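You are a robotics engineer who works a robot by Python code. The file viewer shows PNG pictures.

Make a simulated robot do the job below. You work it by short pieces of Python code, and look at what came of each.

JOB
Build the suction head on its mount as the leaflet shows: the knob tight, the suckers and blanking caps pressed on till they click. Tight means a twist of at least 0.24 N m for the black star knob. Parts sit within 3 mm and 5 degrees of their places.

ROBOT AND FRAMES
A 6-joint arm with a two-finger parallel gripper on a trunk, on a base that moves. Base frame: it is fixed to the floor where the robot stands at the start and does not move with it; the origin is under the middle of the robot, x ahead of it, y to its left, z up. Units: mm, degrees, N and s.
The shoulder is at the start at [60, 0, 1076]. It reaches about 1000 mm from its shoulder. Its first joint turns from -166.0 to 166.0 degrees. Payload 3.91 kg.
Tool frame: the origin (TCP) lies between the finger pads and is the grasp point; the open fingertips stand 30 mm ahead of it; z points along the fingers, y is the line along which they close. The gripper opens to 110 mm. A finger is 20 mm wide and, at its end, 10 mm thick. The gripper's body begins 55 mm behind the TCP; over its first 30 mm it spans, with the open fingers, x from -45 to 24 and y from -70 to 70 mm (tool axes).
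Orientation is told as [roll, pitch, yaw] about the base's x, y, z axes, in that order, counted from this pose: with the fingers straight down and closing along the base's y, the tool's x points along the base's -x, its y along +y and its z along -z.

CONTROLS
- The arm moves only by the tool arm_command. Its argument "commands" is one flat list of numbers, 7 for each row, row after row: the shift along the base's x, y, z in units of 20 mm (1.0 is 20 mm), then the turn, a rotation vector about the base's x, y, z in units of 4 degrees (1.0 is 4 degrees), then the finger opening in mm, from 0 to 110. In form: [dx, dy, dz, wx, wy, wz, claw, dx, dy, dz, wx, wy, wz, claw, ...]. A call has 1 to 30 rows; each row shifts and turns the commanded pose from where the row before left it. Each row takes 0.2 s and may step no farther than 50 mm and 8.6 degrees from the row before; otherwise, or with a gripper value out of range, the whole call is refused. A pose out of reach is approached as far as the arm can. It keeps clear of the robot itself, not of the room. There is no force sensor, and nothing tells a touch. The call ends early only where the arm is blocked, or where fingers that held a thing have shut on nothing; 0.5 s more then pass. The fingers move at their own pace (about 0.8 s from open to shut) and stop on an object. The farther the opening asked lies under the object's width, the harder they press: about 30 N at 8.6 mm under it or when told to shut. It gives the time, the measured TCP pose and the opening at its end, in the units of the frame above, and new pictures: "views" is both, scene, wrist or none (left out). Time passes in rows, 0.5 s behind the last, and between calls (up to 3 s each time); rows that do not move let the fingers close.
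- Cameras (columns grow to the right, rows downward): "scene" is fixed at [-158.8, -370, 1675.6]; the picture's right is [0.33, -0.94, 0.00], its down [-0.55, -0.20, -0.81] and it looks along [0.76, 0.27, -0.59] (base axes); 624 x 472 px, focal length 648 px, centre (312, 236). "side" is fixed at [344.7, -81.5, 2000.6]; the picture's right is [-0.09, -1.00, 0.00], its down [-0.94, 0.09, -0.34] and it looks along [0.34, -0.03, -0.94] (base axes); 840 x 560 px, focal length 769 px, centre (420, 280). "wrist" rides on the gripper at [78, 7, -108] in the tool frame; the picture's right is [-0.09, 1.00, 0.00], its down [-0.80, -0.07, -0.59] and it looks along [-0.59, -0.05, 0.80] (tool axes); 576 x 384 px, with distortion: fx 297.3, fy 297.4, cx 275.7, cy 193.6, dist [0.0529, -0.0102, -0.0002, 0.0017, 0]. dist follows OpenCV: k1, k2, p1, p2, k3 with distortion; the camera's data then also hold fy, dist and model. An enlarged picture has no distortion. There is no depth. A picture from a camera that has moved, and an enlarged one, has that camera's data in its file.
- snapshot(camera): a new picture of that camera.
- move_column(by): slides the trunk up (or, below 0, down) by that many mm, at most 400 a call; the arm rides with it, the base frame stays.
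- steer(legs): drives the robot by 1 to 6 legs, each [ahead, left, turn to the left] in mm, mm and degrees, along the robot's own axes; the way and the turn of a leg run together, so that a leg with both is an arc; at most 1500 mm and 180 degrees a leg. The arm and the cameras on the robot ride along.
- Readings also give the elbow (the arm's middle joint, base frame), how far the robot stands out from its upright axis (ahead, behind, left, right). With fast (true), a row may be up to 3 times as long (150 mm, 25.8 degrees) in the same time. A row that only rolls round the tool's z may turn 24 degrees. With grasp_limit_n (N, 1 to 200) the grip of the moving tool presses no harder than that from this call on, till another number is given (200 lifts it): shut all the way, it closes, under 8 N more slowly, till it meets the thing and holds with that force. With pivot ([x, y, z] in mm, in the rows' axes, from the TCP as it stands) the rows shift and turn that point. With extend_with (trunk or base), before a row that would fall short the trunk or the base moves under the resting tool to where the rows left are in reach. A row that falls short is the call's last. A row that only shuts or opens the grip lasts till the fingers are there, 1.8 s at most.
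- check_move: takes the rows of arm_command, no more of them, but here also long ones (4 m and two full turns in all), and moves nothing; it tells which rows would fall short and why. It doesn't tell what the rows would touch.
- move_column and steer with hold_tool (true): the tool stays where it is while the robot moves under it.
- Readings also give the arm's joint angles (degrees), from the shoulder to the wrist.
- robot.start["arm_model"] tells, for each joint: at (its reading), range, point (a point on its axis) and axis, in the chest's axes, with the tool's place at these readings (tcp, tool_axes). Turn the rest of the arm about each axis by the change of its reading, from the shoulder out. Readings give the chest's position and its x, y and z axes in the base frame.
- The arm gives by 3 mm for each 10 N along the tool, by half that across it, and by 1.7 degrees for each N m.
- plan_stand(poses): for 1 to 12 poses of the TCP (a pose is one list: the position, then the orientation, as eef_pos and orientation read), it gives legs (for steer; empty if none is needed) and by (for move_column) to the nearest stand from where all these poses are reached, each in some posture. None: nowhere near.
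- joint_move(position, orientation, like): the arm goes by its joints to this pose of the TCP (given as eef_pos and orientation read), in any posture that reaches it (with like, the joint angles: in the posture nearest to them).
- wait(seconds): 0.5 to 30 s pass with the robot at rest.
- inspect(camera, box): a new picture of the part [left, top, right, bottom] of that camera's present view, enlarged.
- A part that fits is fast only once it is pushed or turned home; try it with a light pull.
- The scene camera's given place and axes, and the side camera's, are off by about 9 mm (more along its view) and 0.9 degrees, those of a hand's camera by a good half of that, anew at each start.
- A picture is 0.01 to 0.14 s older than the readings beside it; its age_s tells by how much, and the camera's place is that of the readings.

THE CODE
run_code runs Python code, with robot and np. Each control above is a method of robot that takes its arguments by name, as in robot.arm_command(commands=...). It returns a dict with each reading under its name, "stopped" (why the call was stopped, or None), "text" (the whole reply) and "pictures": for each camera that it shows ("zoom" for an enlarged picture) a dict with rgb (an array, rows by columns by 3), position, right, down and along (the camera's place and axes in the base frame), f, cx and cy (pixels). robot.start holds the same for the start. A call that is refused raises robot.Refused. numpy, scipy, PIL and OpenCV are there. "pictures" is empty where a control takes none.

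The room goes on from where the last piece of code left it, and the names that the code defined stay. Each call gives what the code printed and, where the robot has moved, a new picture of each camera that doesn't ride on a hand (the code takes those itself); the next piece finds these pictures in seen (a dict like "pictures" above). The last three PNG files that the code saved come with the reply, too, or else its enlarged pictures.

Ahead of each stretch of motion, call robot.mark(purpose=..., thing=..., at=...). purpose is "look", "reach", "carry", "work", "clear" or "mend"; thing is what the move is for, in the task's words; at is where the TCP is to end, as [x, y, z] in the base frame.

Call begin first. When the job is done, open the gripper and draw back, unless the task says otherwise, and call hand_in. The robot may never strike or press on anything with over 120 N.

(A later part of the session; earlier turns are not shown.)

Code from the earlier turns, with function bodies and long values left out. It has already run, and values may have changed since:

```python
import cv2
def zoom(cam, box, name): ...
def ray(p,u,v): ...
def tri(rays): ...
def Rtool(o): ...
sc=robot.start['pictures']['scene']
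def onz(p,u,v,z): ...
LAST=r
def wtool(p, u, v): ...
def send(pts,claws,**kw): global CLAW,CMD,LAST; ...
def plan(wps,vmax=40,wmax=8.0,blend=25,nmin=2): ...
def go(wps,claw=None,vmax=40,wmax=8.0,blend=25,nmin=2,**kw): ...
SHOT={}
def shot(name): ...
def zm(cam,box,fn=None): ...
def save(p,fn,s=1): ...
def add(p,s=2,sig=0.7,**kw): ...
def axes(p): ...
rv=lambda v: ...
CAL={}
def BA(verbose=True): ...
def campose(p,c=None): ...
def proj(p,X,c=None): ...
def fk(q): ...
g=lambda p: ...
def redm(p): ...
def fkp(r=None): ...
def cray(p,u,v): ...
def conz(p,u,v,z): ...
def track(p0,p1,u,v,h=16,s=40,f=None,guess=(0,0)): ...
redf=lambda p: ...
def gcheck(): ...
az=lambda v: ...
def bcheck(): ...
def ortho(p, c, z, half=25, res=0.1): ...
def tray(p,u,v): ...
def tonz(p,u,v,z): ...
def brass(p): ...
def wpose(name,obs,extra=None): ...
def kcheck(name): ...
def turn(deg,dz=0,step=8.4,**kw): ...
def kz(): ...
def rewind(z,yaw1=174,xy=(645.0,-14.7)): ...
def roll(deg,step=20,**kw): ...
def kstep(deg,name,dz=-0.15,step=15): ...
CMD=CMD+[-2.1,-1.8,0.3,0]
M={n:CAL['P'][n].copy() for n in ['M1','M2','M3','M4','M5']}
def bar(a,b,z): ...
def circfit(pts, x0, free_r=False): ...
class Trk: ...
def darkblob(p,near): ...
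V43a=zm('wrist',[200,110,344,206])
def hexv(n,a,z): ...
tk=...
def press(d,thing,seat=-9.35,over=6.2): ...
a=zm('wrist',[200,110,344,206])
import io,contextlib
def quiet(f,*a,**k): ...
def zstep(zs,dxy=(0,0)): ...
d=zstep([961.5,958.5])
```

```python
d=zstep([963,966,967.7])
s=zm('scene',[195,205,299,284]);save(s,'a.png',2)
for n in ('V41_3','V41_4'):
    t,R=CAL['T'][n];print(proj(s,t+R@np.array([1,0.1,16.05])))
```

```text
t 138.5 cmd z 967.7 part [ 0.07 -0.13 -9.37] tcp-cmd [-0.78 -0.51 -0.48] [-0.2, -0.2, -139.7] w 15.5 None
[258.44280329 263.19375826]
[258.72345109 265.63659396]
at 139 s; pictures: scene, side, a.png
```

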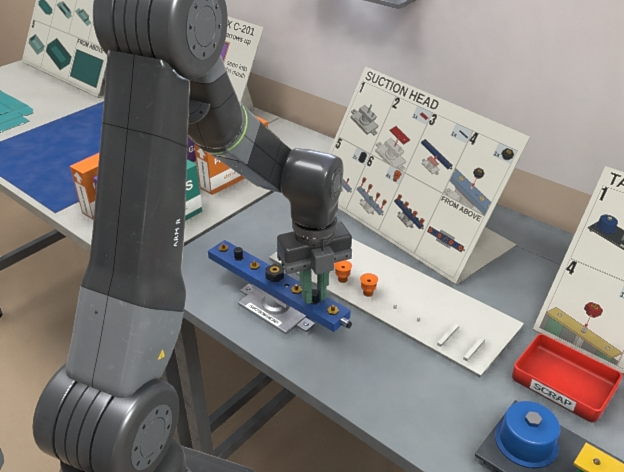

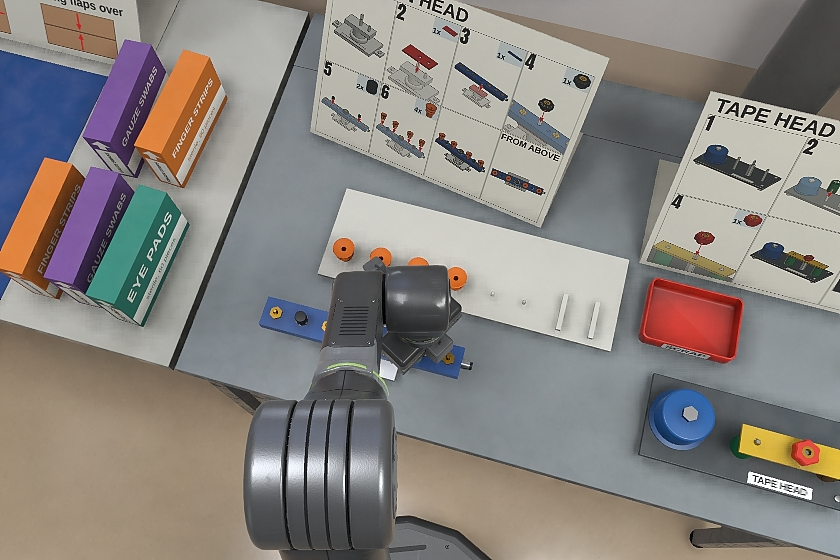

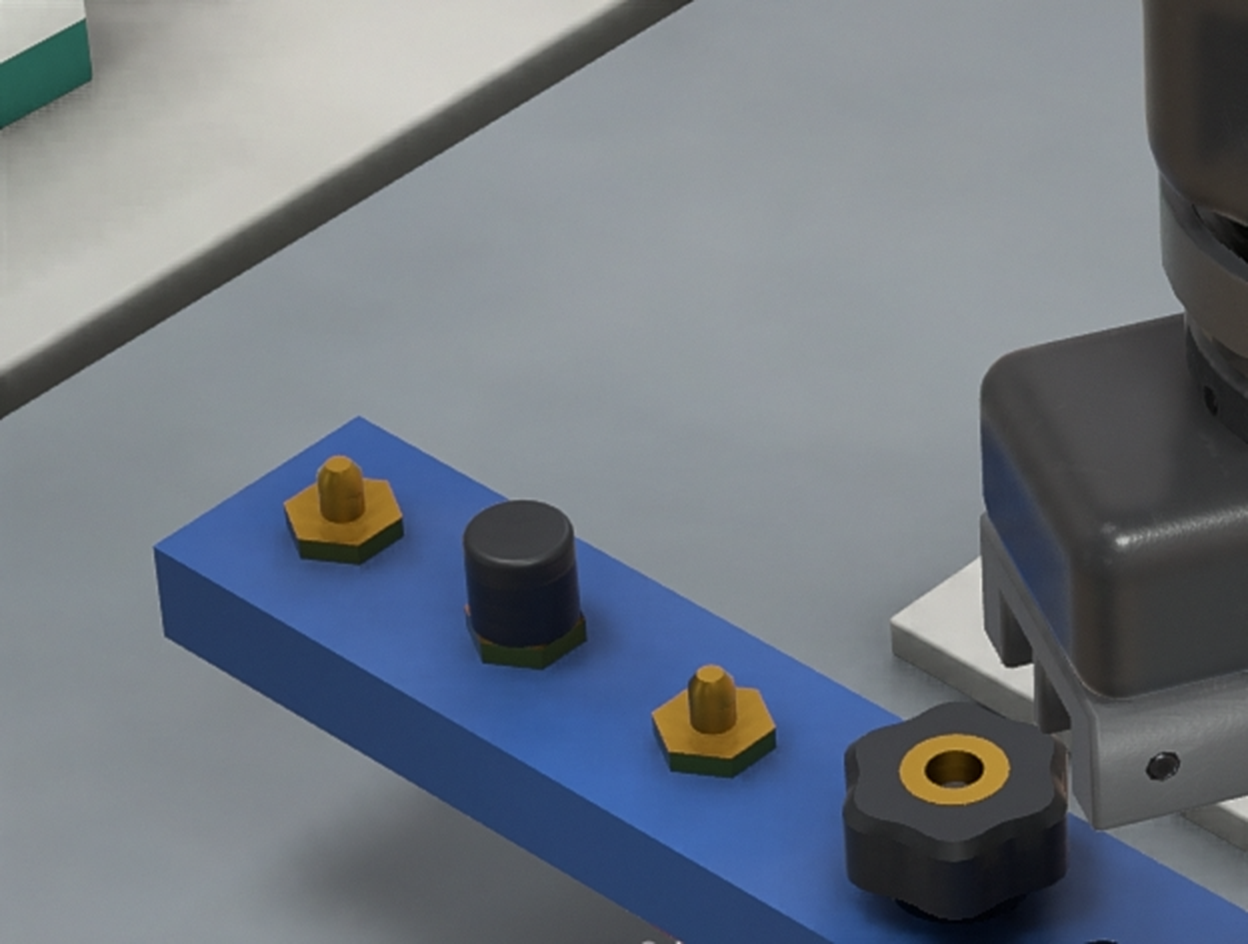

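```python
robot.mark(purpose='clear',thing='blanking cap',at=[611,-100,1005])
send([CMD+[-0.3,-0.2,-1.5,0]]*2,[46,46])
SK={i:np.r_[CAL['P']['h%d'%i][:2],903.7] for i in (1,2,3,4)};print(SK,CAL['P']['h4'])
def hole(p,near,win=45):
    u,v=int(near[0]),int(near[1]);a=cv2.GaussianBlur(p['rgb'].astype(np.float32),(0,0),0.7)[v-win:v+win,u-win:u+win,0]
    thr=(np.percentile(a,60)+np.percentile(a,1.5))/2+5
    n,l,st,ce=cv2.connectedComponentsWithStats((a<thr).astype(np.uint8))
    i=min([i for i in range(1,n) if st[i,4]>100],key=lambda i:np.linalg.norm(ce[i]-win))
    return ce[i]+[u-win+.5,v-win+.5]
def to_sucker(i,name,zup):
    s=SK[i];robot.mark(purpose='reach',thing='sucker',at=[float(s[0]),float(s[1]),914])
    go([[CMD[0],CMD[1],zup,CMD[3]],[s[0]+.3,s[1]+.3,zup-10,-125],[s[0]+.3,s[1]+.3,942,-125]],vmax=36,blend=18,claw=46)
    shot(name);p=zm('wrist',[180,70,375,200]);save(p,'a.png',2);t,R=wpose(name,[])
    h=hole(p,proj(p,CAL['P']['h%d'%i]));c=conz(p,*h,CAL['P']['h%d'%i][2]);print('hole',h,c,'tool',((c-t)@R).round(2))
    return c,t
c,t=to_sucker(4,'V44',1010)
s=zm('scene',[262,250,366,329]);save(s,'b.png',2)
```

```text
t 139.3 n 2 cmd [ 611.2 -100.7  966.2 -140. ] meas [611.5, -102.6, 967.0] [-0.2, -0.2, -139.7] d [ 0.3 -1.9  0.8] w 45.6 q [4.9, 33.5, 0.0, 101.2, 0.0, 45.5, 134.6] trunk [-491.0, 49.0] stopped None
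{1: array([792.47508812,   1.98234713, 903.7       ]), 2: array([770.87004167, -53.92637926, 903.7       ]), 3: array([ 749.07202299, -109.96262648,  903.7       ]), 4: array([ 727.47694042, -165.91054913,  903.7       ])} [ 727.47694042 -165.91054913  899.27544502]
t 141.4 n 8 cmd [ 727.8 -165.6  942.  -125. ] meas [728.6, -166.9, 941.1] [-0.1, 0.0, -124.8] d [ 0.8 -1.3 -0.9] w 45.6 q [10.7, 48.0, 0.0, 78.1, 0.0, 53.9, 114.0] trunk [-491.0, 49.0] stopped None
V44 cam in cmd tool [  77.9    8.5 -108.5] [-0.0852  0.9965  0.0011] [-0.5927 -0.0516  0.8038]
wpose V44 [ 728.46 -166.77  942.28] dx [0. 0. 0. 0. 0. 0.] res []
hole [263.62190651 236.23143905] [ 727.59130222 -165.28330572  899.27544502] tool [ 0.73 -1.47 43.01]
at 141 s; pictures: scene, side, a.png, b.png
```

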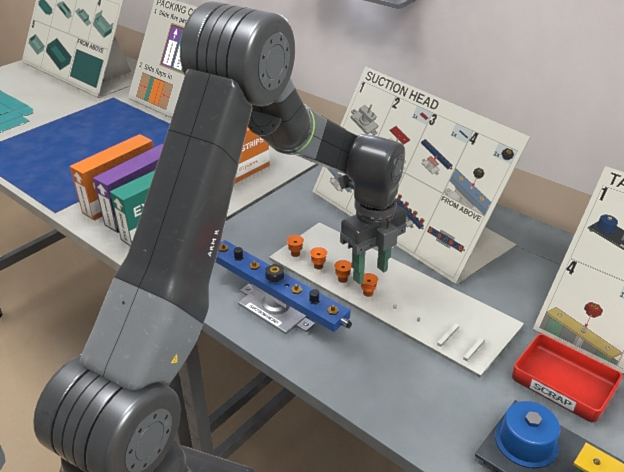

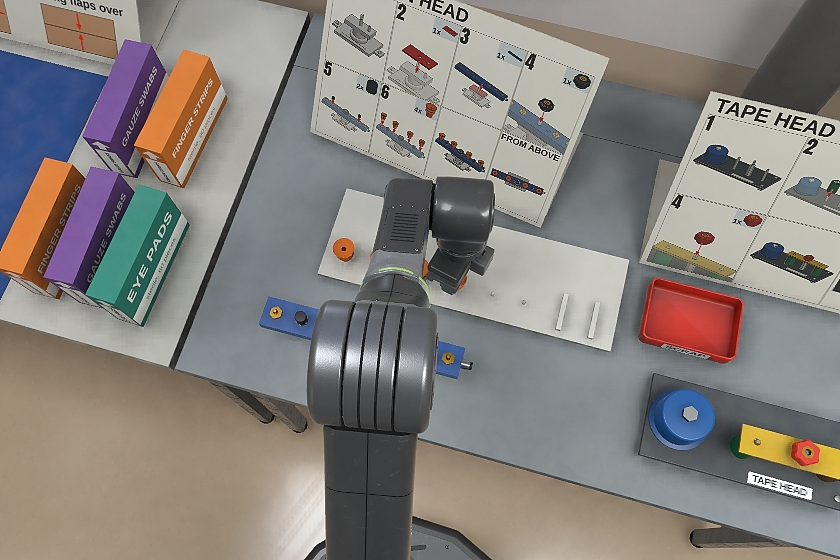

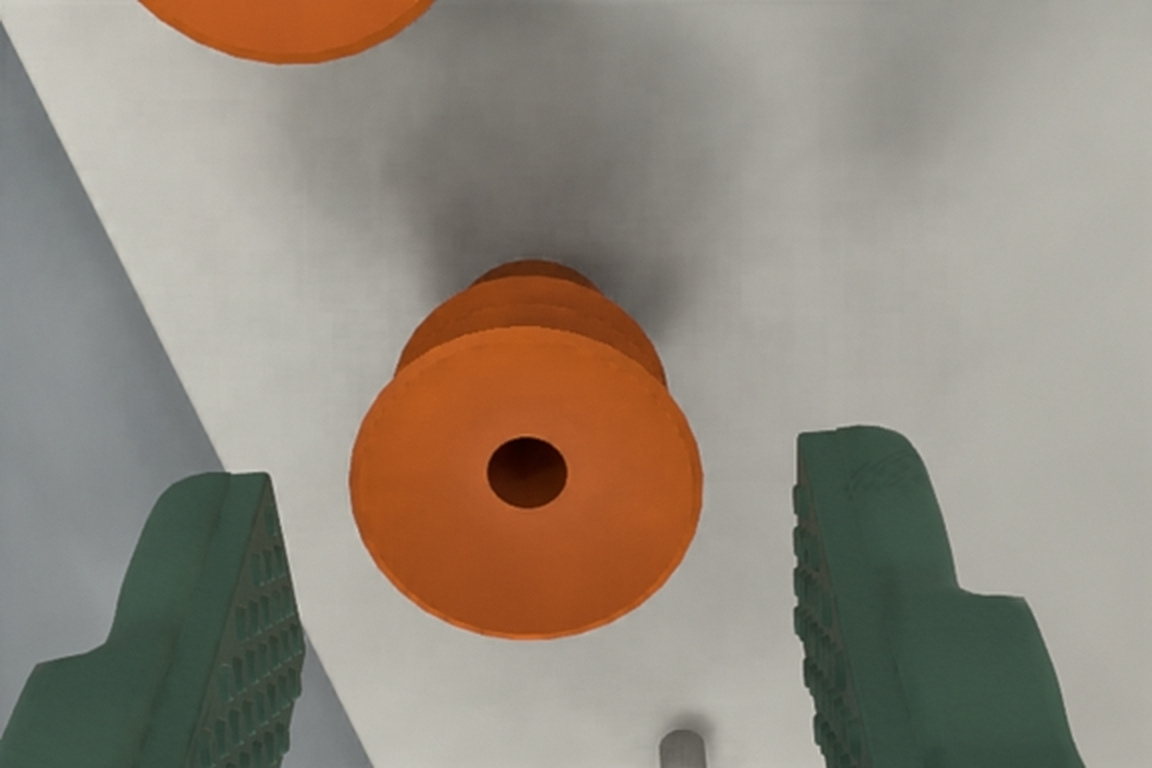

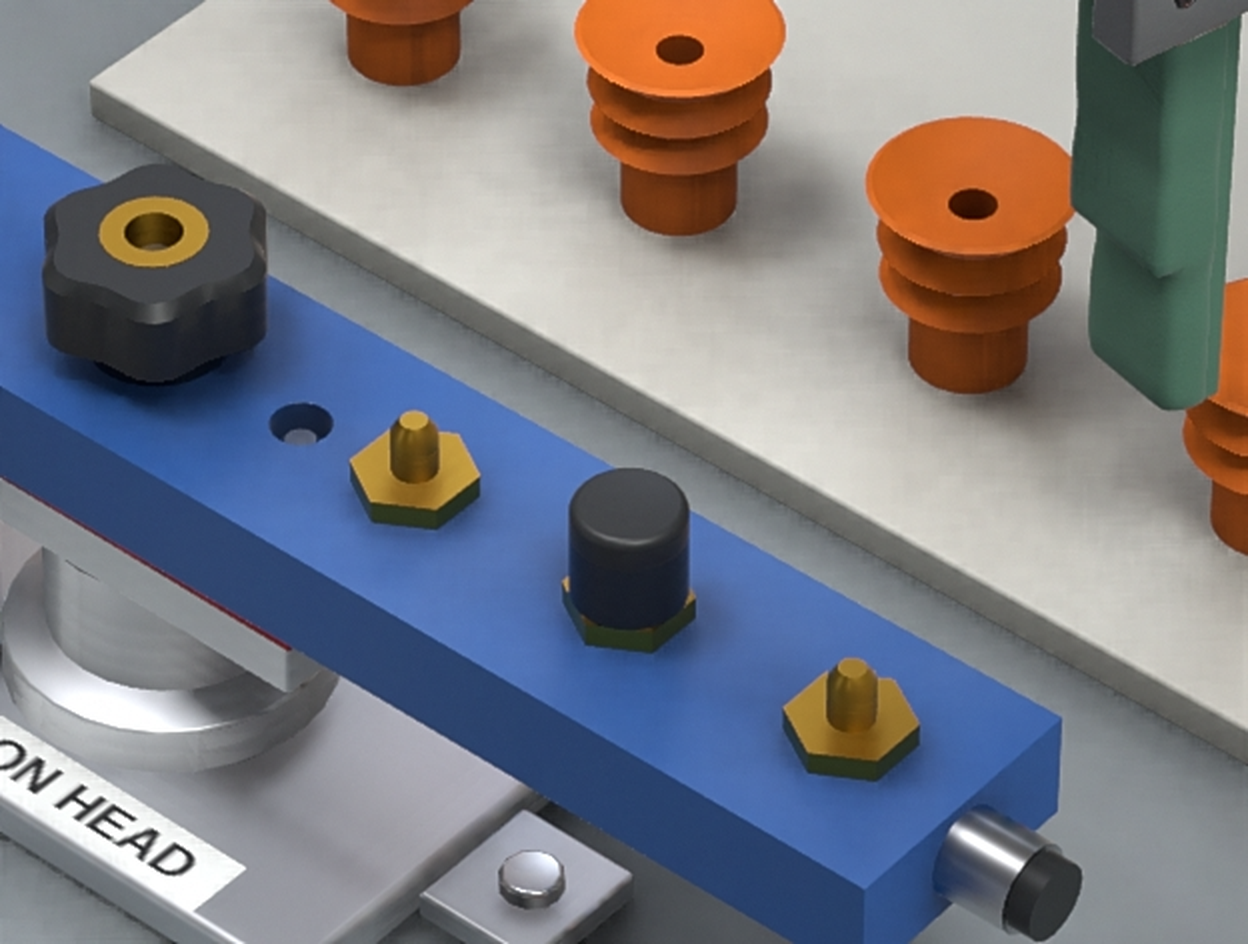

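```python
def lower_on(i,c,t,name):
    go([[CMD[0]+0.7*(c[0]-t[0]),CMD[1]+0.7*(c[1]-t[1]),910,-125]],vmax=12,claw=42)
    shot(name);p=zm('wrist',[180,100,375,230]);t,R=wpose(name,[])
    h=hole(p,proj(p,CAL['P']['h%d'%i]));c=conz(p,*h,CAL['P']['h%d'%i][2]+0.6);print('hole',h,c,'tool',((c-t)@R).round(2))
    return c,t,p
c,t,p0=lower_on(4,c,t,'V45');save(p0,'a.png',1)
d=c-t;assert np.linalg.norm(d[:2])<3
q=CMD+[.7*d[0],.7*d[1],0,0]
send([q,q],[42,0],grasp_limit_n=200)
shot('V46');V46a=zm('wrist',[180,100,375,230]);save(V46a,'b.png',2)
V46s=zm('scene',[320,240,424,319]);save(V46s,'c.png',1)
```

```text
t 142.8 n 5 cmd [ 727.2 -164.6  910.  -125. ] meas [726.6, -165.3, 911.0] [-0.1, -0.1, -124.8] d [-0.6 -0.7  1. ] w 41.5 q [10.6, 50.8, 0.0, 79.2, 0.0, 50.1, 114.1] trunk [-491.0, 49.0] stopped None
V45 cam in cmd tool [  76.2    7.1 -109.3] [-0.0846  0.9964  0.003 ] [-0.5928 -0.0527  0.8036]
wpose V45 [ 726.11 -165.55  911.19] dx [0. 0. 0. 0. 0. 0.] res []
hole [273.80797101 236.28913043] [ 727.34850446 -165.2516309   899.87544502] tool [ 0.96  0.88 11.32]
t 144.3 n 2 cmd [ 728.  -164.4  910.  -125. ] meas [727.5, -166.2, 910.1] [0.1, 0.4, -124.7] d [-0.5 -1.8  0.1] w 30.0 q [10.8, 50.8, 0.0, 79.0, 0.4, 49.9, 113.7] trunk [-491.0, 49.0] stopped None
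V46 cam in cmd tool [  75.4    7.6 -111.3] [-0.0839  0.9965 -0.0012] [-0.5876 -0.0485  0.8076]
at 144 s; pictures: scene, side, a.png, b.png, c.png
```

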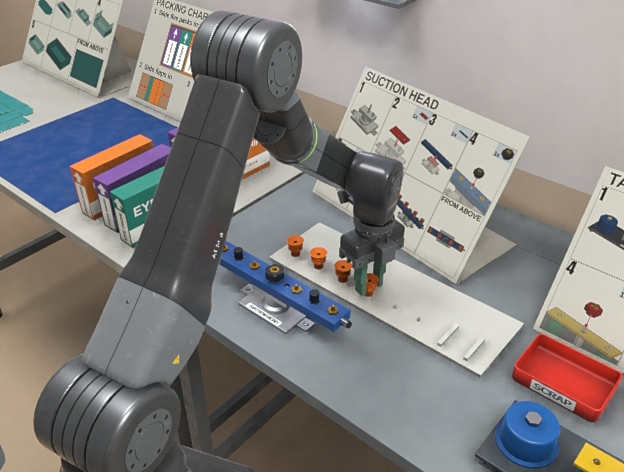

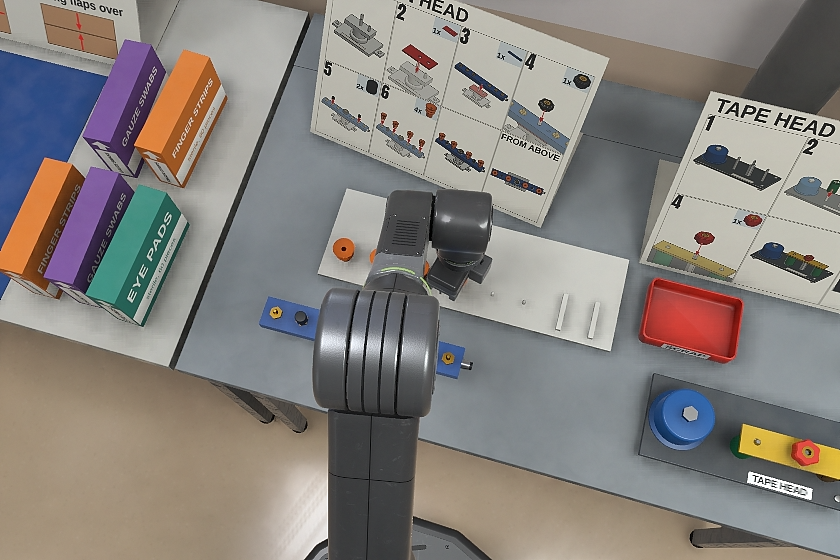

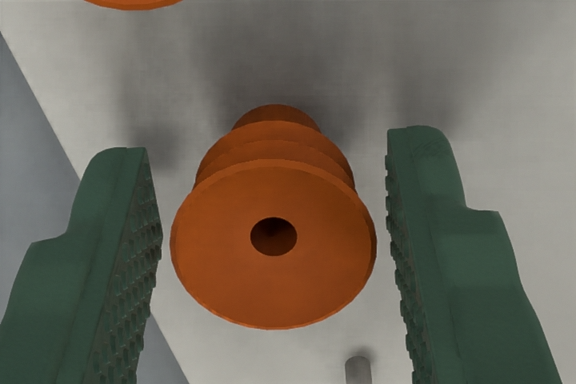

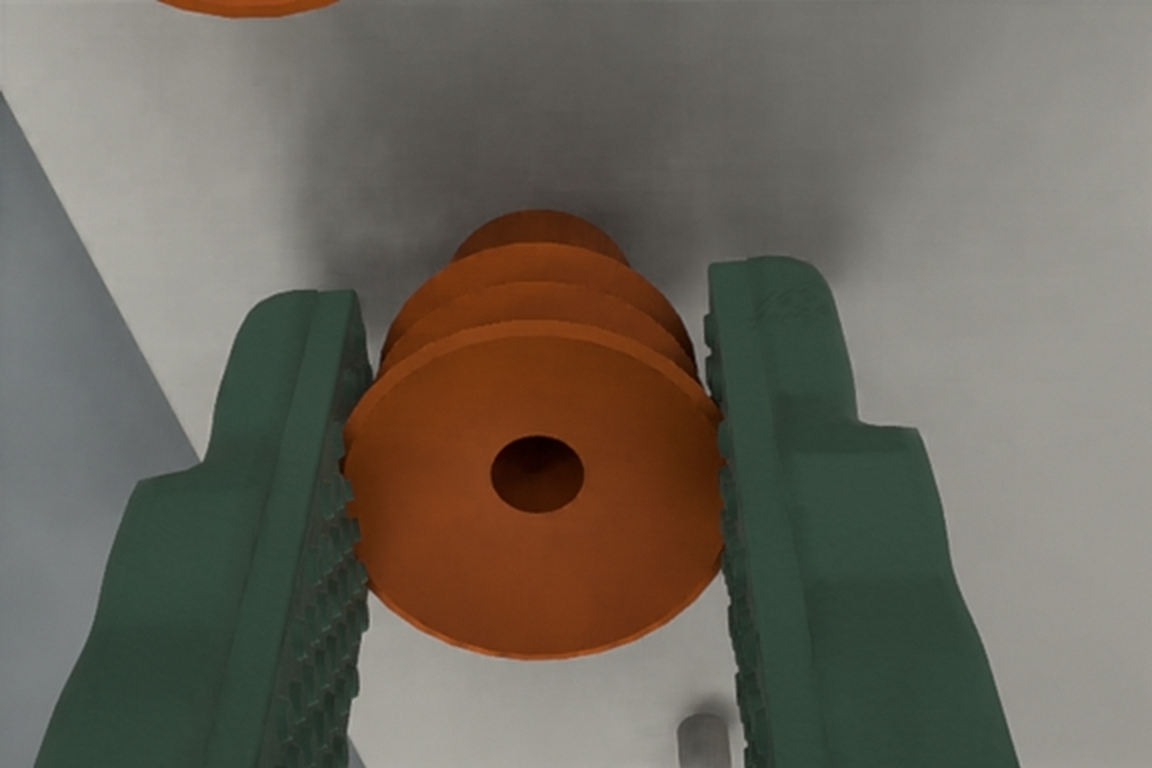

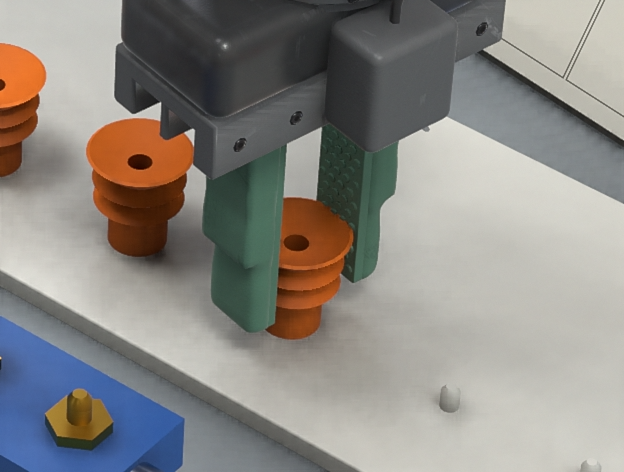

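```python
WB=[130,20,430,240];WA=[180,100,375,230]
def carry(n,name,bias=(0.5,0.6)):
    m=M[n];robot.mark(purpose='carry',thing='sucker',at=[float(m[0]),float(m[1]),977.5])
    global CMD
    c0=CMD.copy();pre=[c0+[0,0,5,0],c0+[0,0,14,0]];CMD=pre[-1].copy()
    pts=plan([[c0[0],c0[1],1010,-125],[m[0]+bias[0],m[1]+bias[1],1020,-125],[m[0]+bias[0],m[1]+bias[1],993,-125]],vmax=34,blend=25);CMD=c0
    send(pre+list(pts),[0]*(2+len(pts)))
    shot(name);a=zm('wrist',WA);b=zm('wrist',WB)
    sc['cam']='scene';u,v=proj(sc,m+[0,0,20]);box=[int(u-52),int(v-40),int(u-52)+104,int(v-40)+79];s=zm('scene',box)
    save(a,'a.png',2);save(b,'b.png',2);save(s,'c.png',2)
    return a,b,s,box
V47a,V47b,V47s,box47=carry('M1','V47')
```

```text
t 146.8 n 11 cmd [ 596.3 -138.1  993.  -125. ] meas [594.7, -140.0, 992.5] [-0.2, -0.1, -124.8] d [-1.6 -1.9 -0.5] w 30.0 q [10.4, 30.0, 0.0, 101.0, 0.0, 49.1, 114.2] trunk [-491.0, 49.0] stopped None
V47 cam in cmd tool [  75.8    6.3 -107.7] [-0.0835  0.9965  0.0045] [-0.5932 -0.0533  0.8032]
at 147 s; pictures: scene, side, a.png, b.png, c.png
```

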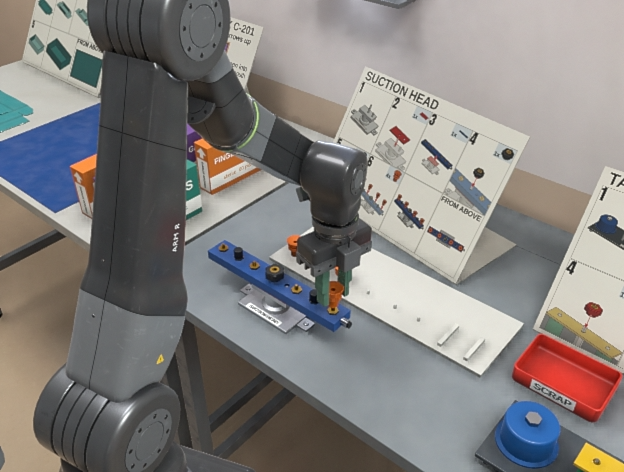

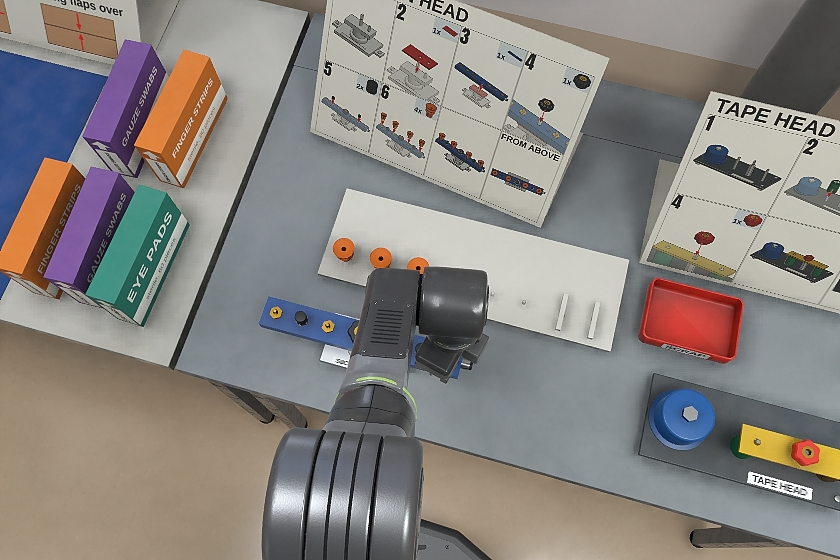

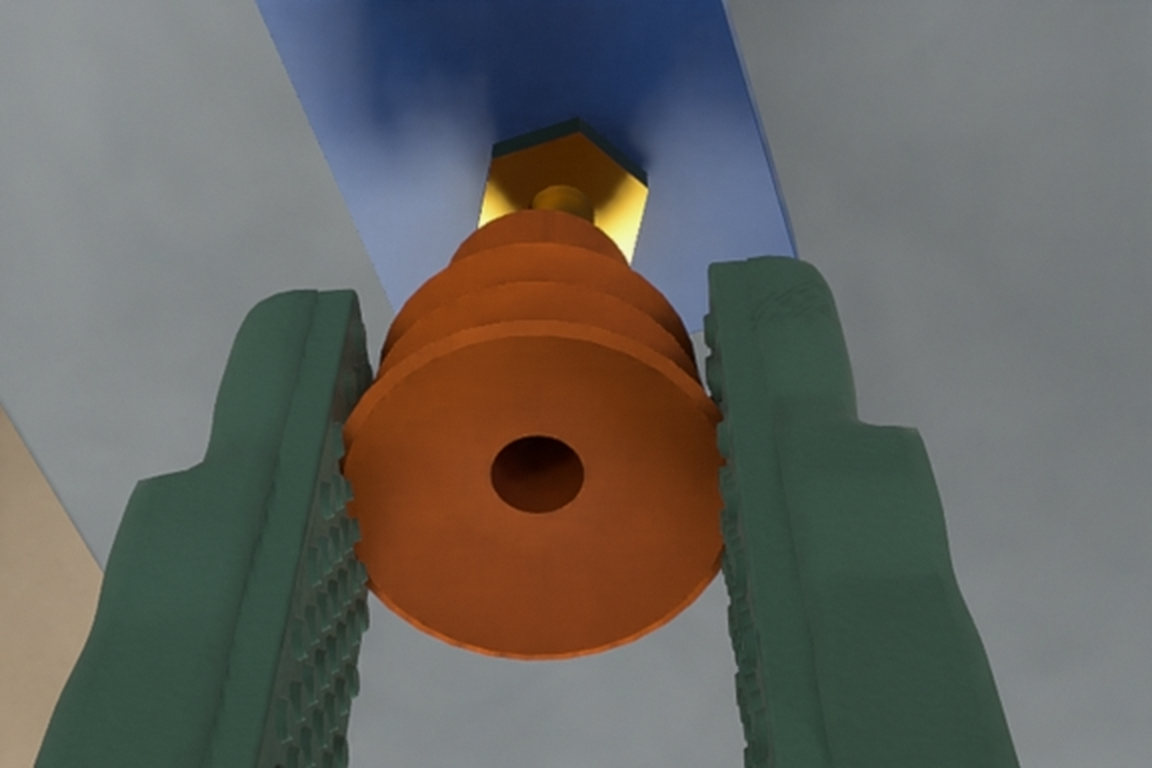

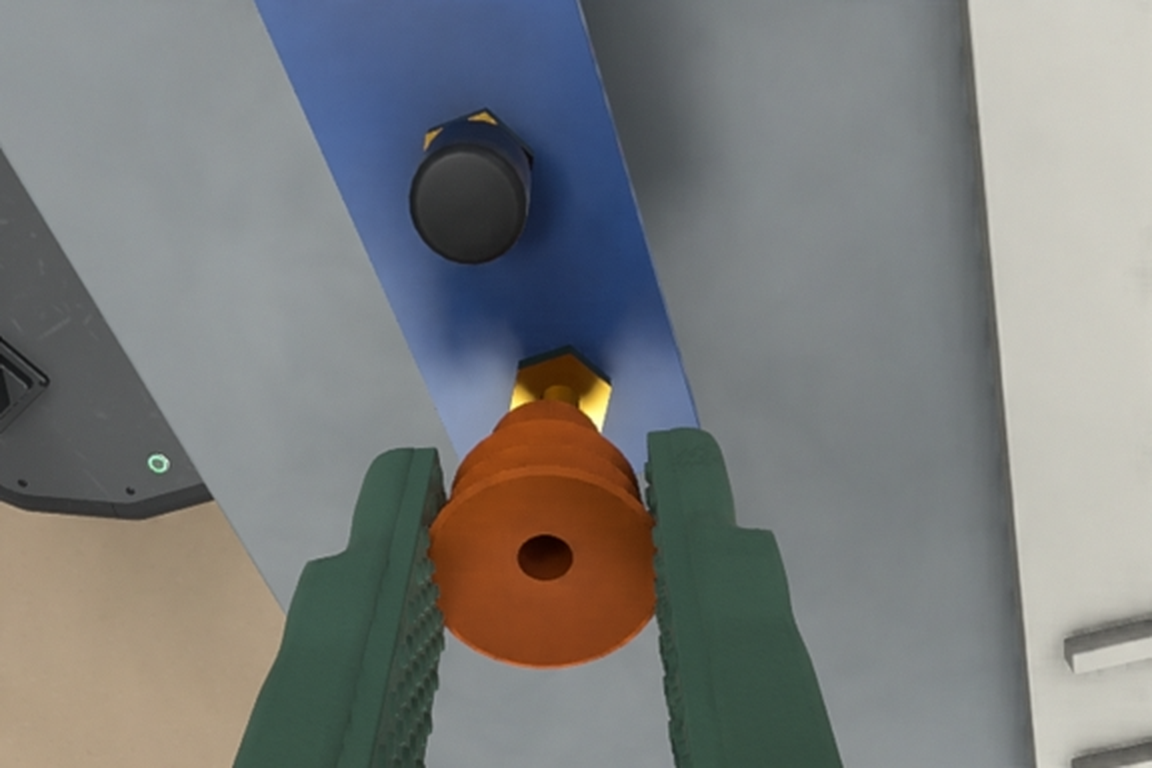

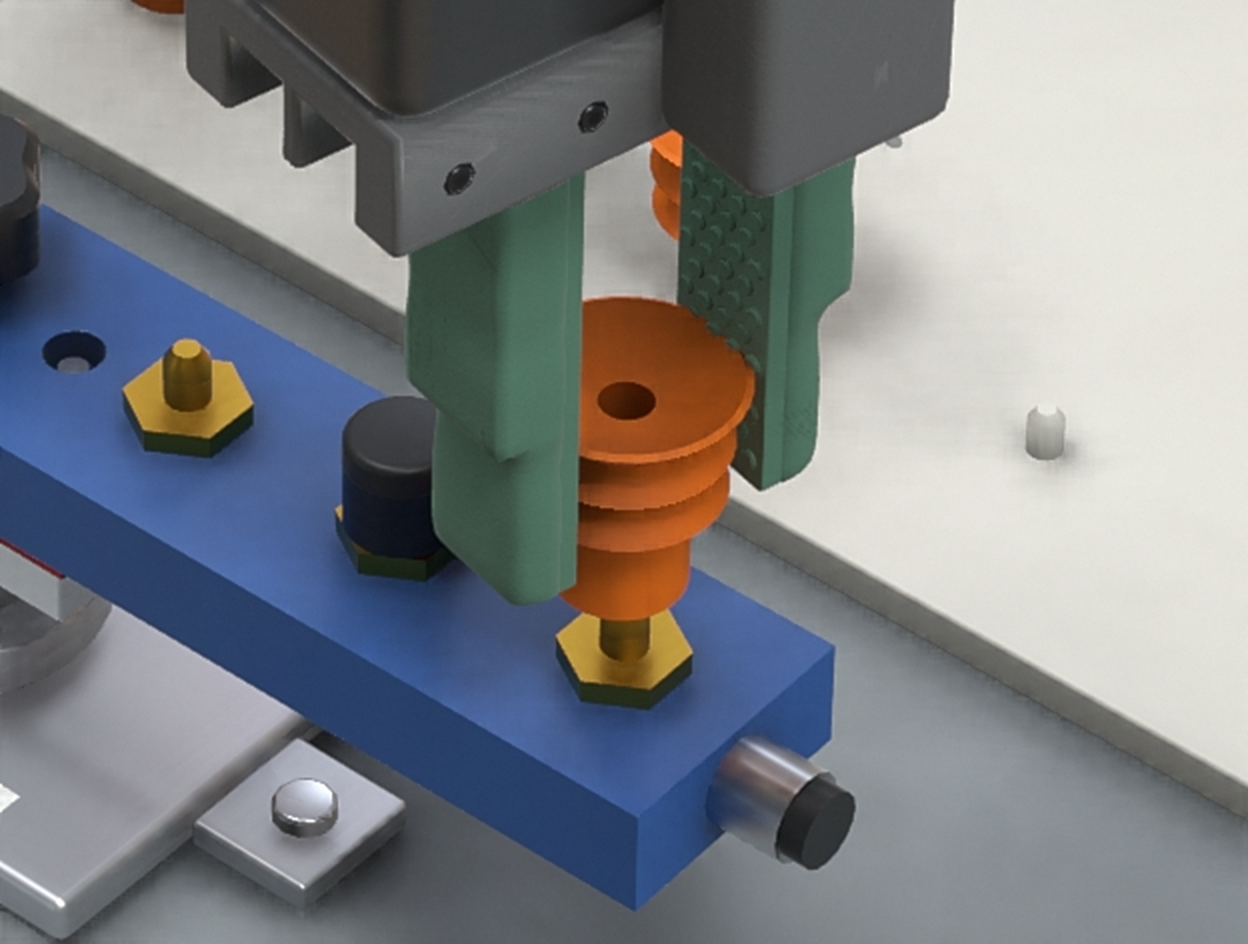

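```python
t,R=wpose('V47',[(V47a,hexv('M1',39.3,931),577/2,117/2),(V47a,hexv('M1',39.3,934.9),579/2,132/2),(V47a,hexv('M1',99.3,934.9),491/2,159/2),(V47a,hexv('M1',-20.7,934.9),649/2,189/2),(V47b,np.r_[M['M2'][:2],950.6],469.5/2,204/2)])
Hh,e=tri([cray(V47a,537.5/2,474/2),cray(V47s,626.5/2,400/2)]);print('hole',Hh,e,(Hh-t)@R,Hh-M['M1'])
print(hole(V47a,(268,237)),hole(V47s,(313,200),22))
X=circfit([(V47a,540/2,209/2,0,9),(V47a,453/2,260/2,0,9),(V47a,627/2,262/2,0,9),(V47s,622/2,621/2,0,9),(V47s,688/2,582/2,0,9),(V47s,562/2,597/2,0,9)],M['M1']+[0,0,5])
CT=(X-t)@R;d=X-M['M1'];print(d,CT,t-CMD[:3],'tilt',Hh-X)
```

```text
wpose V47 [ 593.43 -139.35  992.95] dx [-0.79  0.18 -0.34  0.01 -0.01  0.04] res [ 1.7 -0.5  0.  -0.4  0.6  0.2 -1.4 -0.3 -1.6  1.6]
hole [ 593.84097195 -138.78833117  981.43046378] [np.float64(0.07719583175787097), np.float64(0.07719583175781577)] [ 0.70615898  0.07705144 11.51795907] [-1.96161565 -0.0884882  37.08837599]
[268.76227106 236.75274725] [313.63744076 200.50236967]
circfit [ 593.61 -138.6   949.64] [ 0.02  0.31 -0.01 -0.07  0.33  0.01]
[-2.18986814  0.0999791   5.29367723] [ 0.75884756 -0.06948687 43.31365436] [-2.87746607 -1.24713315 -0.05072713] tilt [ 0.22825249 -0.1884673  31.79469876]
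at 147 s; pictures: none, as the robot has not moved
```

```python
HT=(Hh-t)@R
tk=Trk(V47b,WB,[hexv('M1',39.3,934.9),hexv('M2',39.3,934.9),hexv('M2',99.3,934.9),np.r_[M['M2'][:2]+8*np.array([-.57,-.82]),950.6]],V47s,box47,[(HT,18)],CT,M['M1'])
def totip(d,gap=1.0,k=.8):
    assert np.linalg.norm(d[:2])<4 and d[2]>2.5
    send([CMD+[-k*d[0],-k*d[1],z*(d[2]-gap),0] for z in (-.4,-.75,-1)],[0]*3)
    return tk()
d=totip(d);save(tk.ls,'a.png')
```

```text
t 147.6 n 3 cmd [ 598.1 -138.2  988.7 -125. ] meas [597.1, -138.7, 988.6] [-0.2, 0.0, -124.7] d [-1.  -0.5 -0.1] w 30.0 q [10.4, 30.9, 0.0, 100.7, 0.0, 48.6, 114.2] trunk [-491.0, 49.0] stopped None
V47_1 cam in cmd tool [  76.3    6.5 -108.6] [-0.0848  0.9964  0.0034] [-0.5926 -0.0531  0.8038]
wpose V47_1 [ 596.87 -139.4   988.82] dx [0. 0. 0. 0. 0. 0.] res []
wpose V47_1 [ 596.62 -139.8   988.32] dx [-0.25 -0.4  -0.5  -0.   -0.01  0.  ] res [ 0.4  0.1  0.  -0.1  0.4 -0.2 -0.9  0.1 -0.3 -0.3]
used 4 1 PART-TARGET [ 1.05 -0.33  0.67] tcp-cmd [-1.43 -1.62 -0.38]
at 148 s; pictures: scene, side, a.png
```

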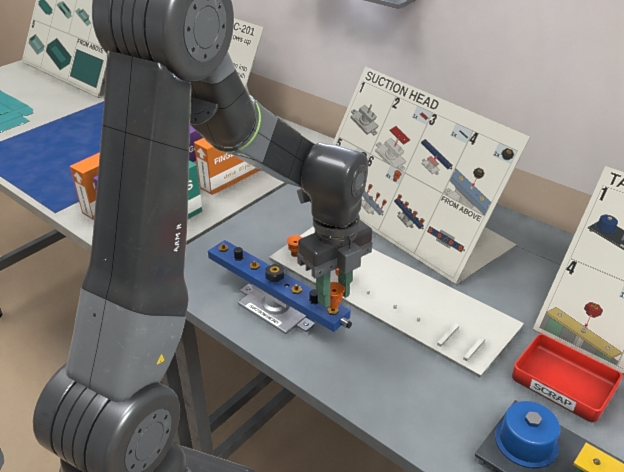

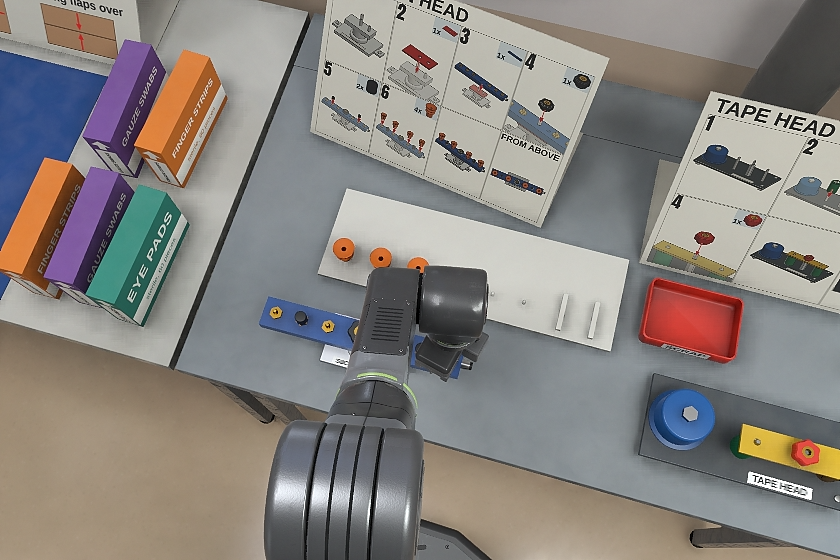

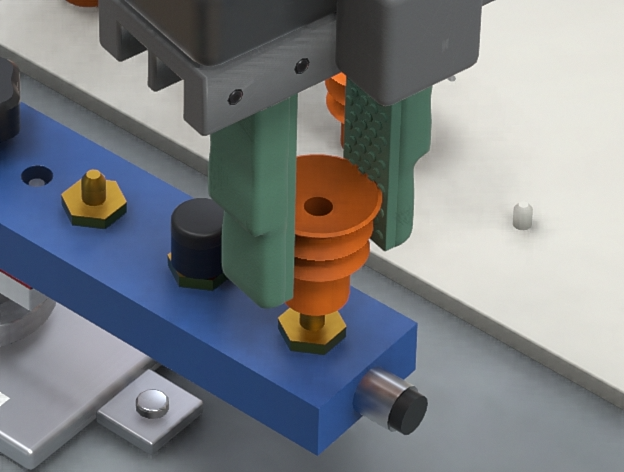

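```python
robot.mark(purpose='work',thing='sucker',at=[595.6,-139.5,978])
z0=CMD[2]
d=zstep([z0-.3,z0-2.5,z0-5.5,z0-8.5,z0-10.5],(-0.65,0.25))
a=zm('wrist',WA);print(hole(a,(268,237)))
assert d[2]<-5 and np.linalg.norm(d[:2])<1
d=zstep([z0-13,z0-15.5]);d=zstep([z0-18.5])
a=zm('wrist',WA);print(hole(a,(268,237)));save(a,'b.png');save(tk.ls,'a.png',2)
```

```text
t 148.9 cmd z 978.21 part [ 0.65  0.35 -8.89] tcp-cmd [-1.07 -1.05  0.56] [-0.2, -0.2, -124.7] w 30.0 None
[268.79051095 236.76642336]
t 149.5 cmd z 973.21 part [ 0.16  0.09 -9.94] tcp-cmd [-1.92 -1.19  4.51] [0.3, -0.1, -124.7] w 30.0 None
t 149.9 cmd z 970.21 part [ 0.19  0.09 -9.98] tcp-cmd [-1.9  -1.2   7.47] [0.3, -0.1, -124.7] w 30.0 None
[268.93836616 237.01203501]
at 150 s; pictures: scene, side, b.png, a.png
```

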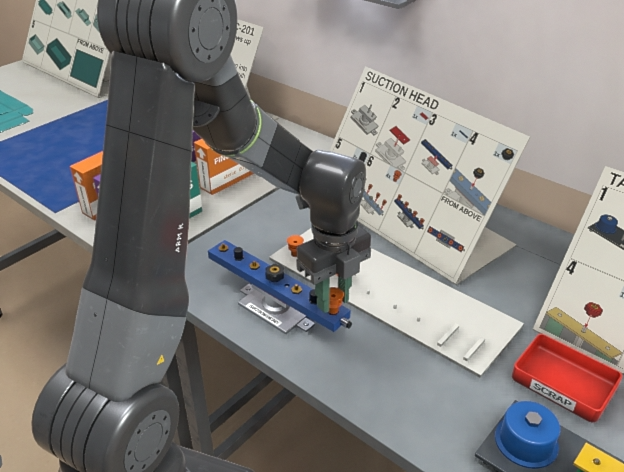

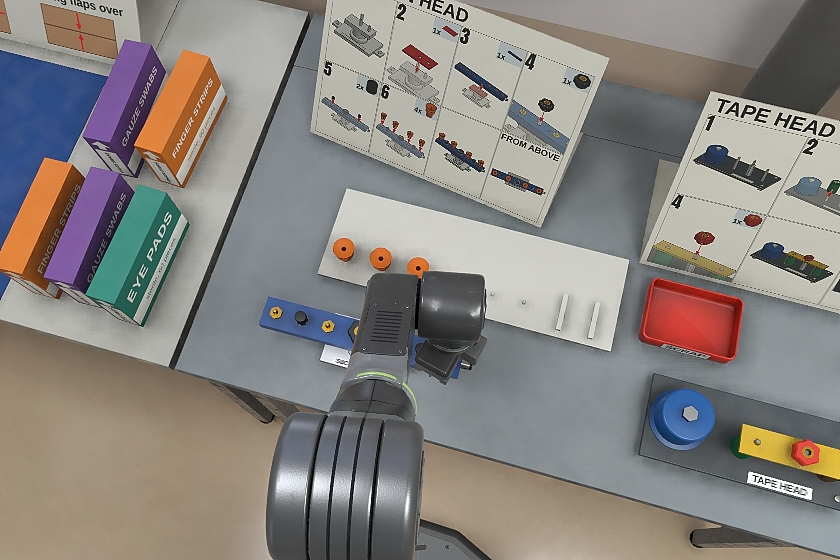

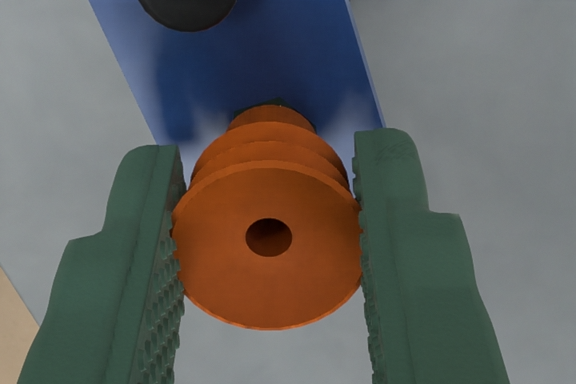

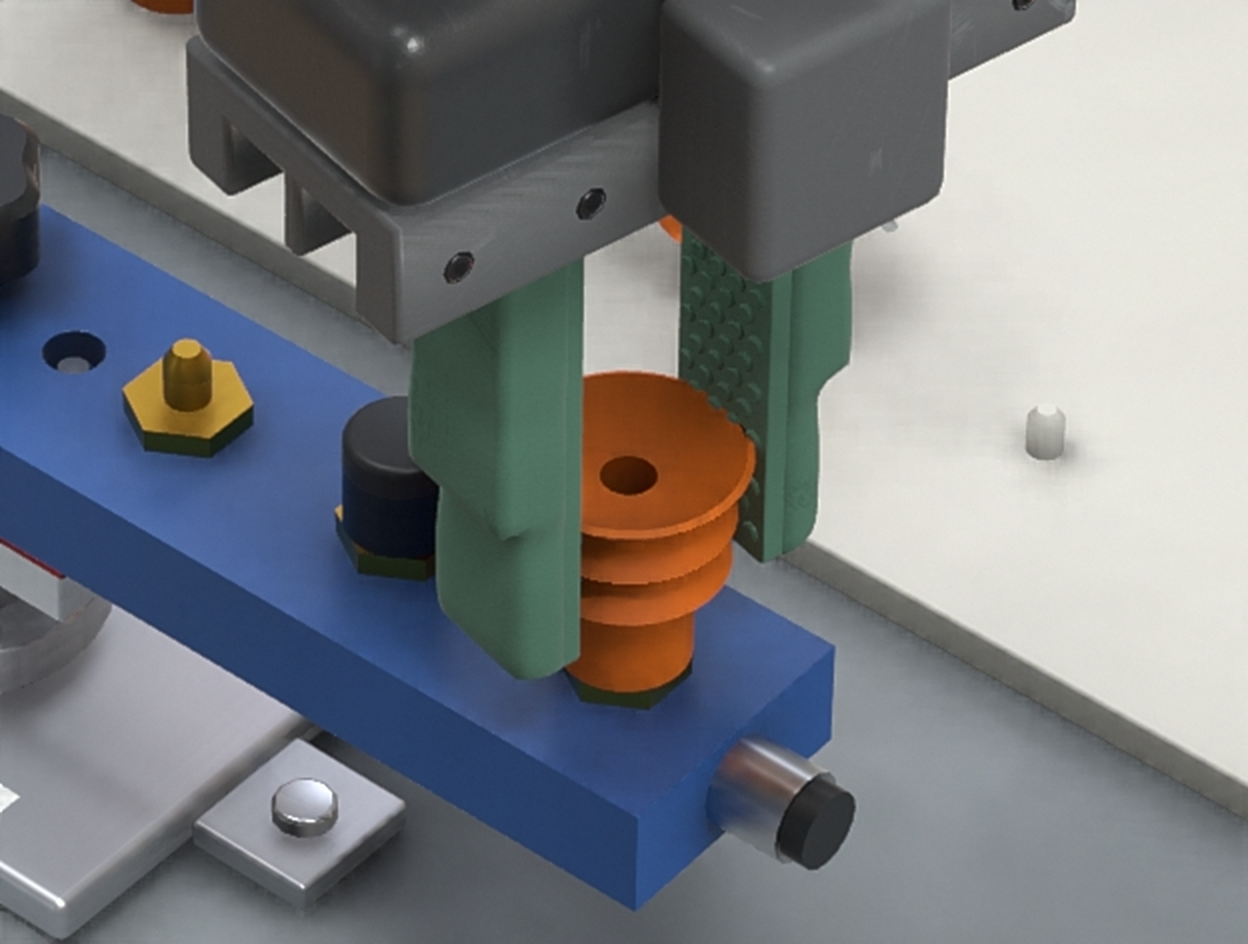

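```python
d=zstep([974.5,977.2,978.6])
assert d[2]<-9.7
def release():
    t=CAL['T'][list(SHOT)[-1]][0]
    robot.mark(purpose='clear',thing='sucker',at=[float(t[0]),float(t[1]),1020])
    send([CMD+[0,0,-1.5,0]]*2,[46,46])
release()
c,t=to_sucker(3,'V48',1030)
s=zm('scene',box47);save(s,'b.png',1)
def seatz(n,s):
    X=np.r_[M[n][:2],966.2];h=hole(s,proj(s,X),22);x,e=tri([cray(s,*h),(X,np.array([0,0,1.]))]);print(n,'hole z',x[2].round(2),'side off',round(2*e[0],2))
seatz('M1',s)
```

```text
t 150.7 cmd z 978.6 part [ 0.09  0.11 -9.79] tcp-cmd [-1.94 -1.19 -0.73] [0.2, -0.1, -124.7] w 30.0 None
t 151.5 n 2 cmd [ 597.4 -137.9  977.1 -125. ] meas [598.5, -138.7, 977.0] [0.2, -0.1, -124.7] d [ 1.1 -0.8 -0.1] w 46.0 q [10.0, 32.0, 0.0, 101.5, -0.3, 46.4, 114.7] trunk [-491.0, 49.0] stopped None
t 153.9 n 10 cmd [ 749.4 -109.7  942.  -125. ] meas [749.4, -109.2, 941.1] [0.0, 0.0, -124.6] d [ 0.   0.5 -0.9] w 46.0 q [4.3, 48.5, 0.0, 77.2, -0.2, 54.1, 120.4] trunk [-491.0, 49.0] stopped None
V48 cam in cmd tool [  78.1    5.3 -108.3] [-0.0813  0.9967 -0.0017] [-0.5939 -0.0471  0.8031]
wpose V48 [ 748.8  -108.6   942.01] dx [0. 0. 0. 0. 0. 0.] res []
hole [276.47026022 242.15334572] [ 749.2052082  -109.68143807  899.27084545] tool [-0.63  0.94 42.74]
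M1 hole z 966.15 side off 0.14
at 154 s; pictures: scene, side, a.png, b.png
```

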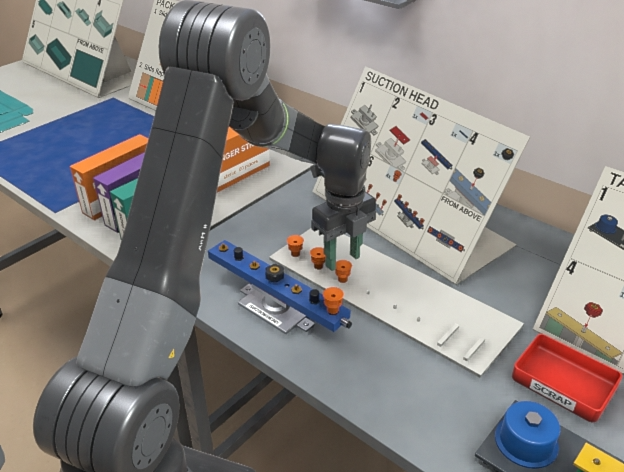

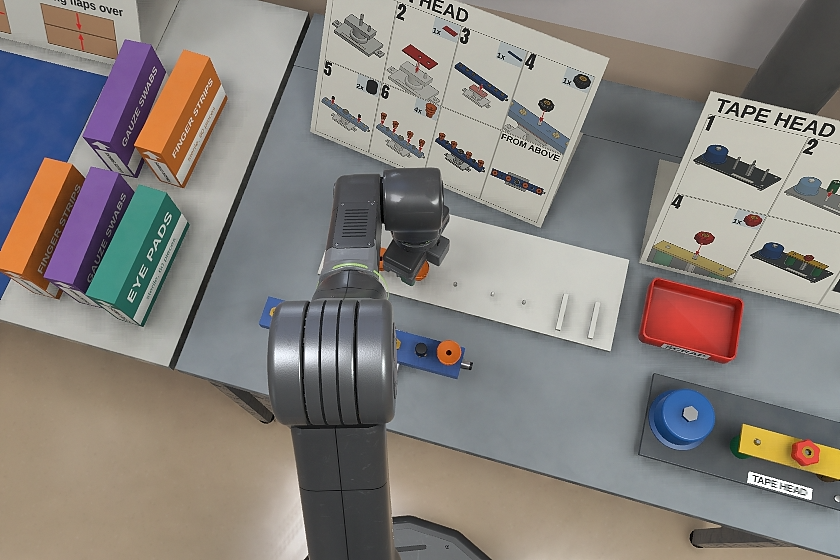

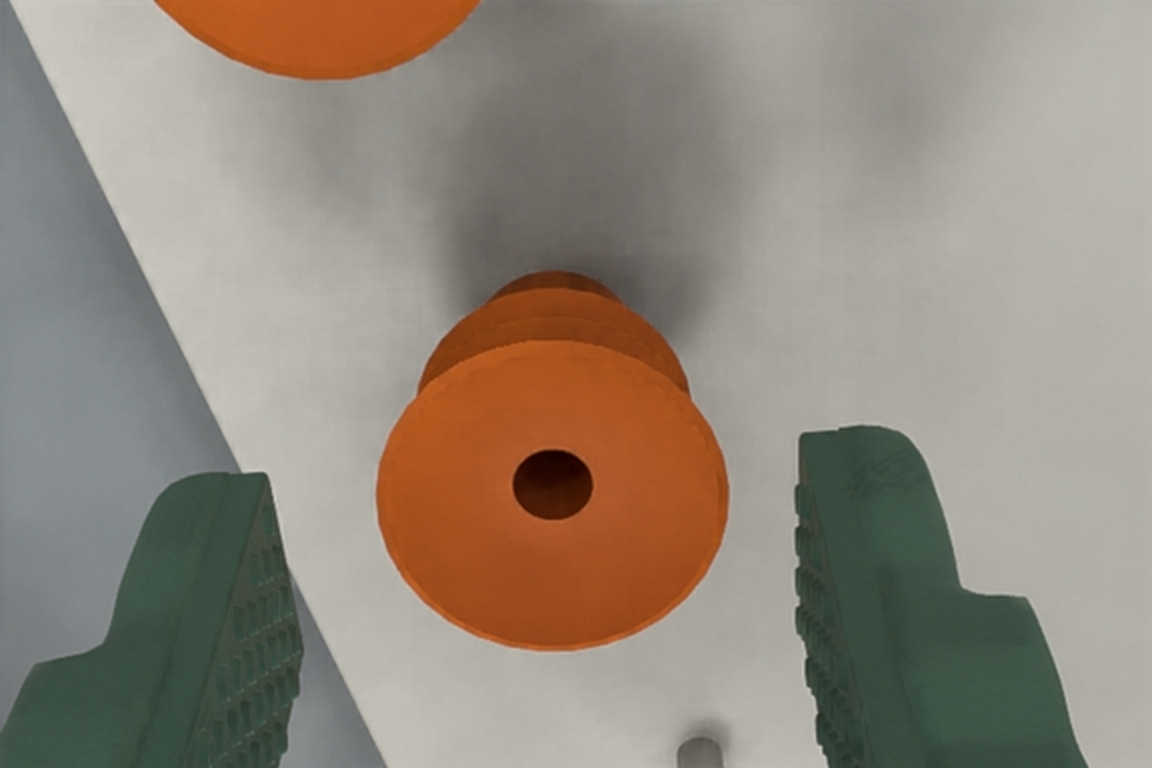

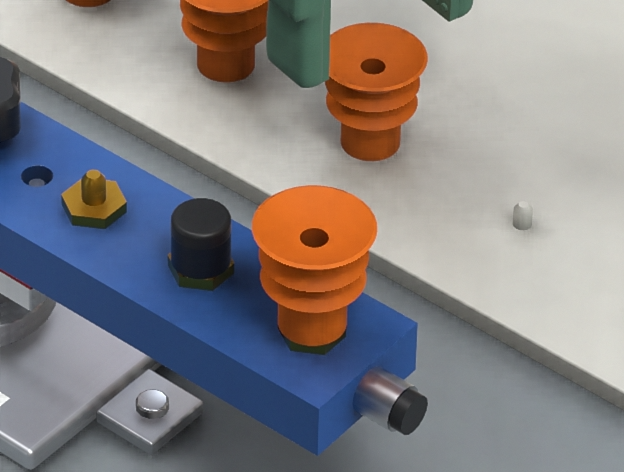

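```python
def grip_sucker(i,c,t,name):
    c,t,p0=lower_on(i,c,t,name);d=c-t;assert np.linalg.norm(d[:2])<3
    if np.linalg.norm(d[:2])>0.7:
        q=CMD+[.6*d[0],.6*d[1],0,0];send([q,q],[42,0])
    else:send([CMD],[0])
    assert 28<LAST['width']<32
grip_sucker(3,c,t,'V49')
V50a,V50b,V50s,box50=carry('M3','V50',bias=(1.0,0.6))
```

```text
t 155.2 n 5 cmd [ 749.7 -110.4  910.  -125. ] meas [749.2, -110.8, 910.8] [0.0, -0.1, -124.6] d [-0.5 -0.4  0.8] w 41.5 q [4.5, 51.5, 0.0, 77.7, -0.2, 50.7, 120.3] trunk [-491.0, 49.0] stopped None
V49 cam in cmd tool [  78.7    6.1 -108.4] [-0.0818  0.9967 -0.0026] [-0.5951 -0.0467  0.8022]
wpose V49 [ 749.03 -110.16  910.9 ] dx [0. 0. 0. 0. 0. 0.] res []
hole [268.0764537  239.96661881] [ 749.20418317 -109.71264544  899.87084545] tool [ 0.49 -0.12 11.03]
t 156.5 n 1 cmd [ 749.7 -110.4  910.  -125. ] meas [749.2, -110.8, 909.3] [0.0, 0.0, -124.5] d [-0.5 -0.4 -0.7] w 29.9 q [4.6, 51.5, 0.0, 77.8, 0.0, 50.6, 120.0] trunk [-491.0, 49.0] stopped None
t 159.1 n 11 cmd [ 625.1  -63.3  993.  -125. ] meas [625.9, -61.1, 994.4] [0.0, 0.0, -124.5] d [0.8 2.2 1.4] w 29.9 q [-0.6, 31.0, 0.0, 99.1, 0.0, 49.8, 125.2] trunk [-491.0, 49.0] stopped None
V50 cam in cmd tool [  80.1    5.1 -110.8] [-8.310e-02  9.965e-01 -5.000e-04] [-0.5911 -0.0488  0.8051]
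at 159 s; pictures: scene, side, a.png, b.png, c.png
```

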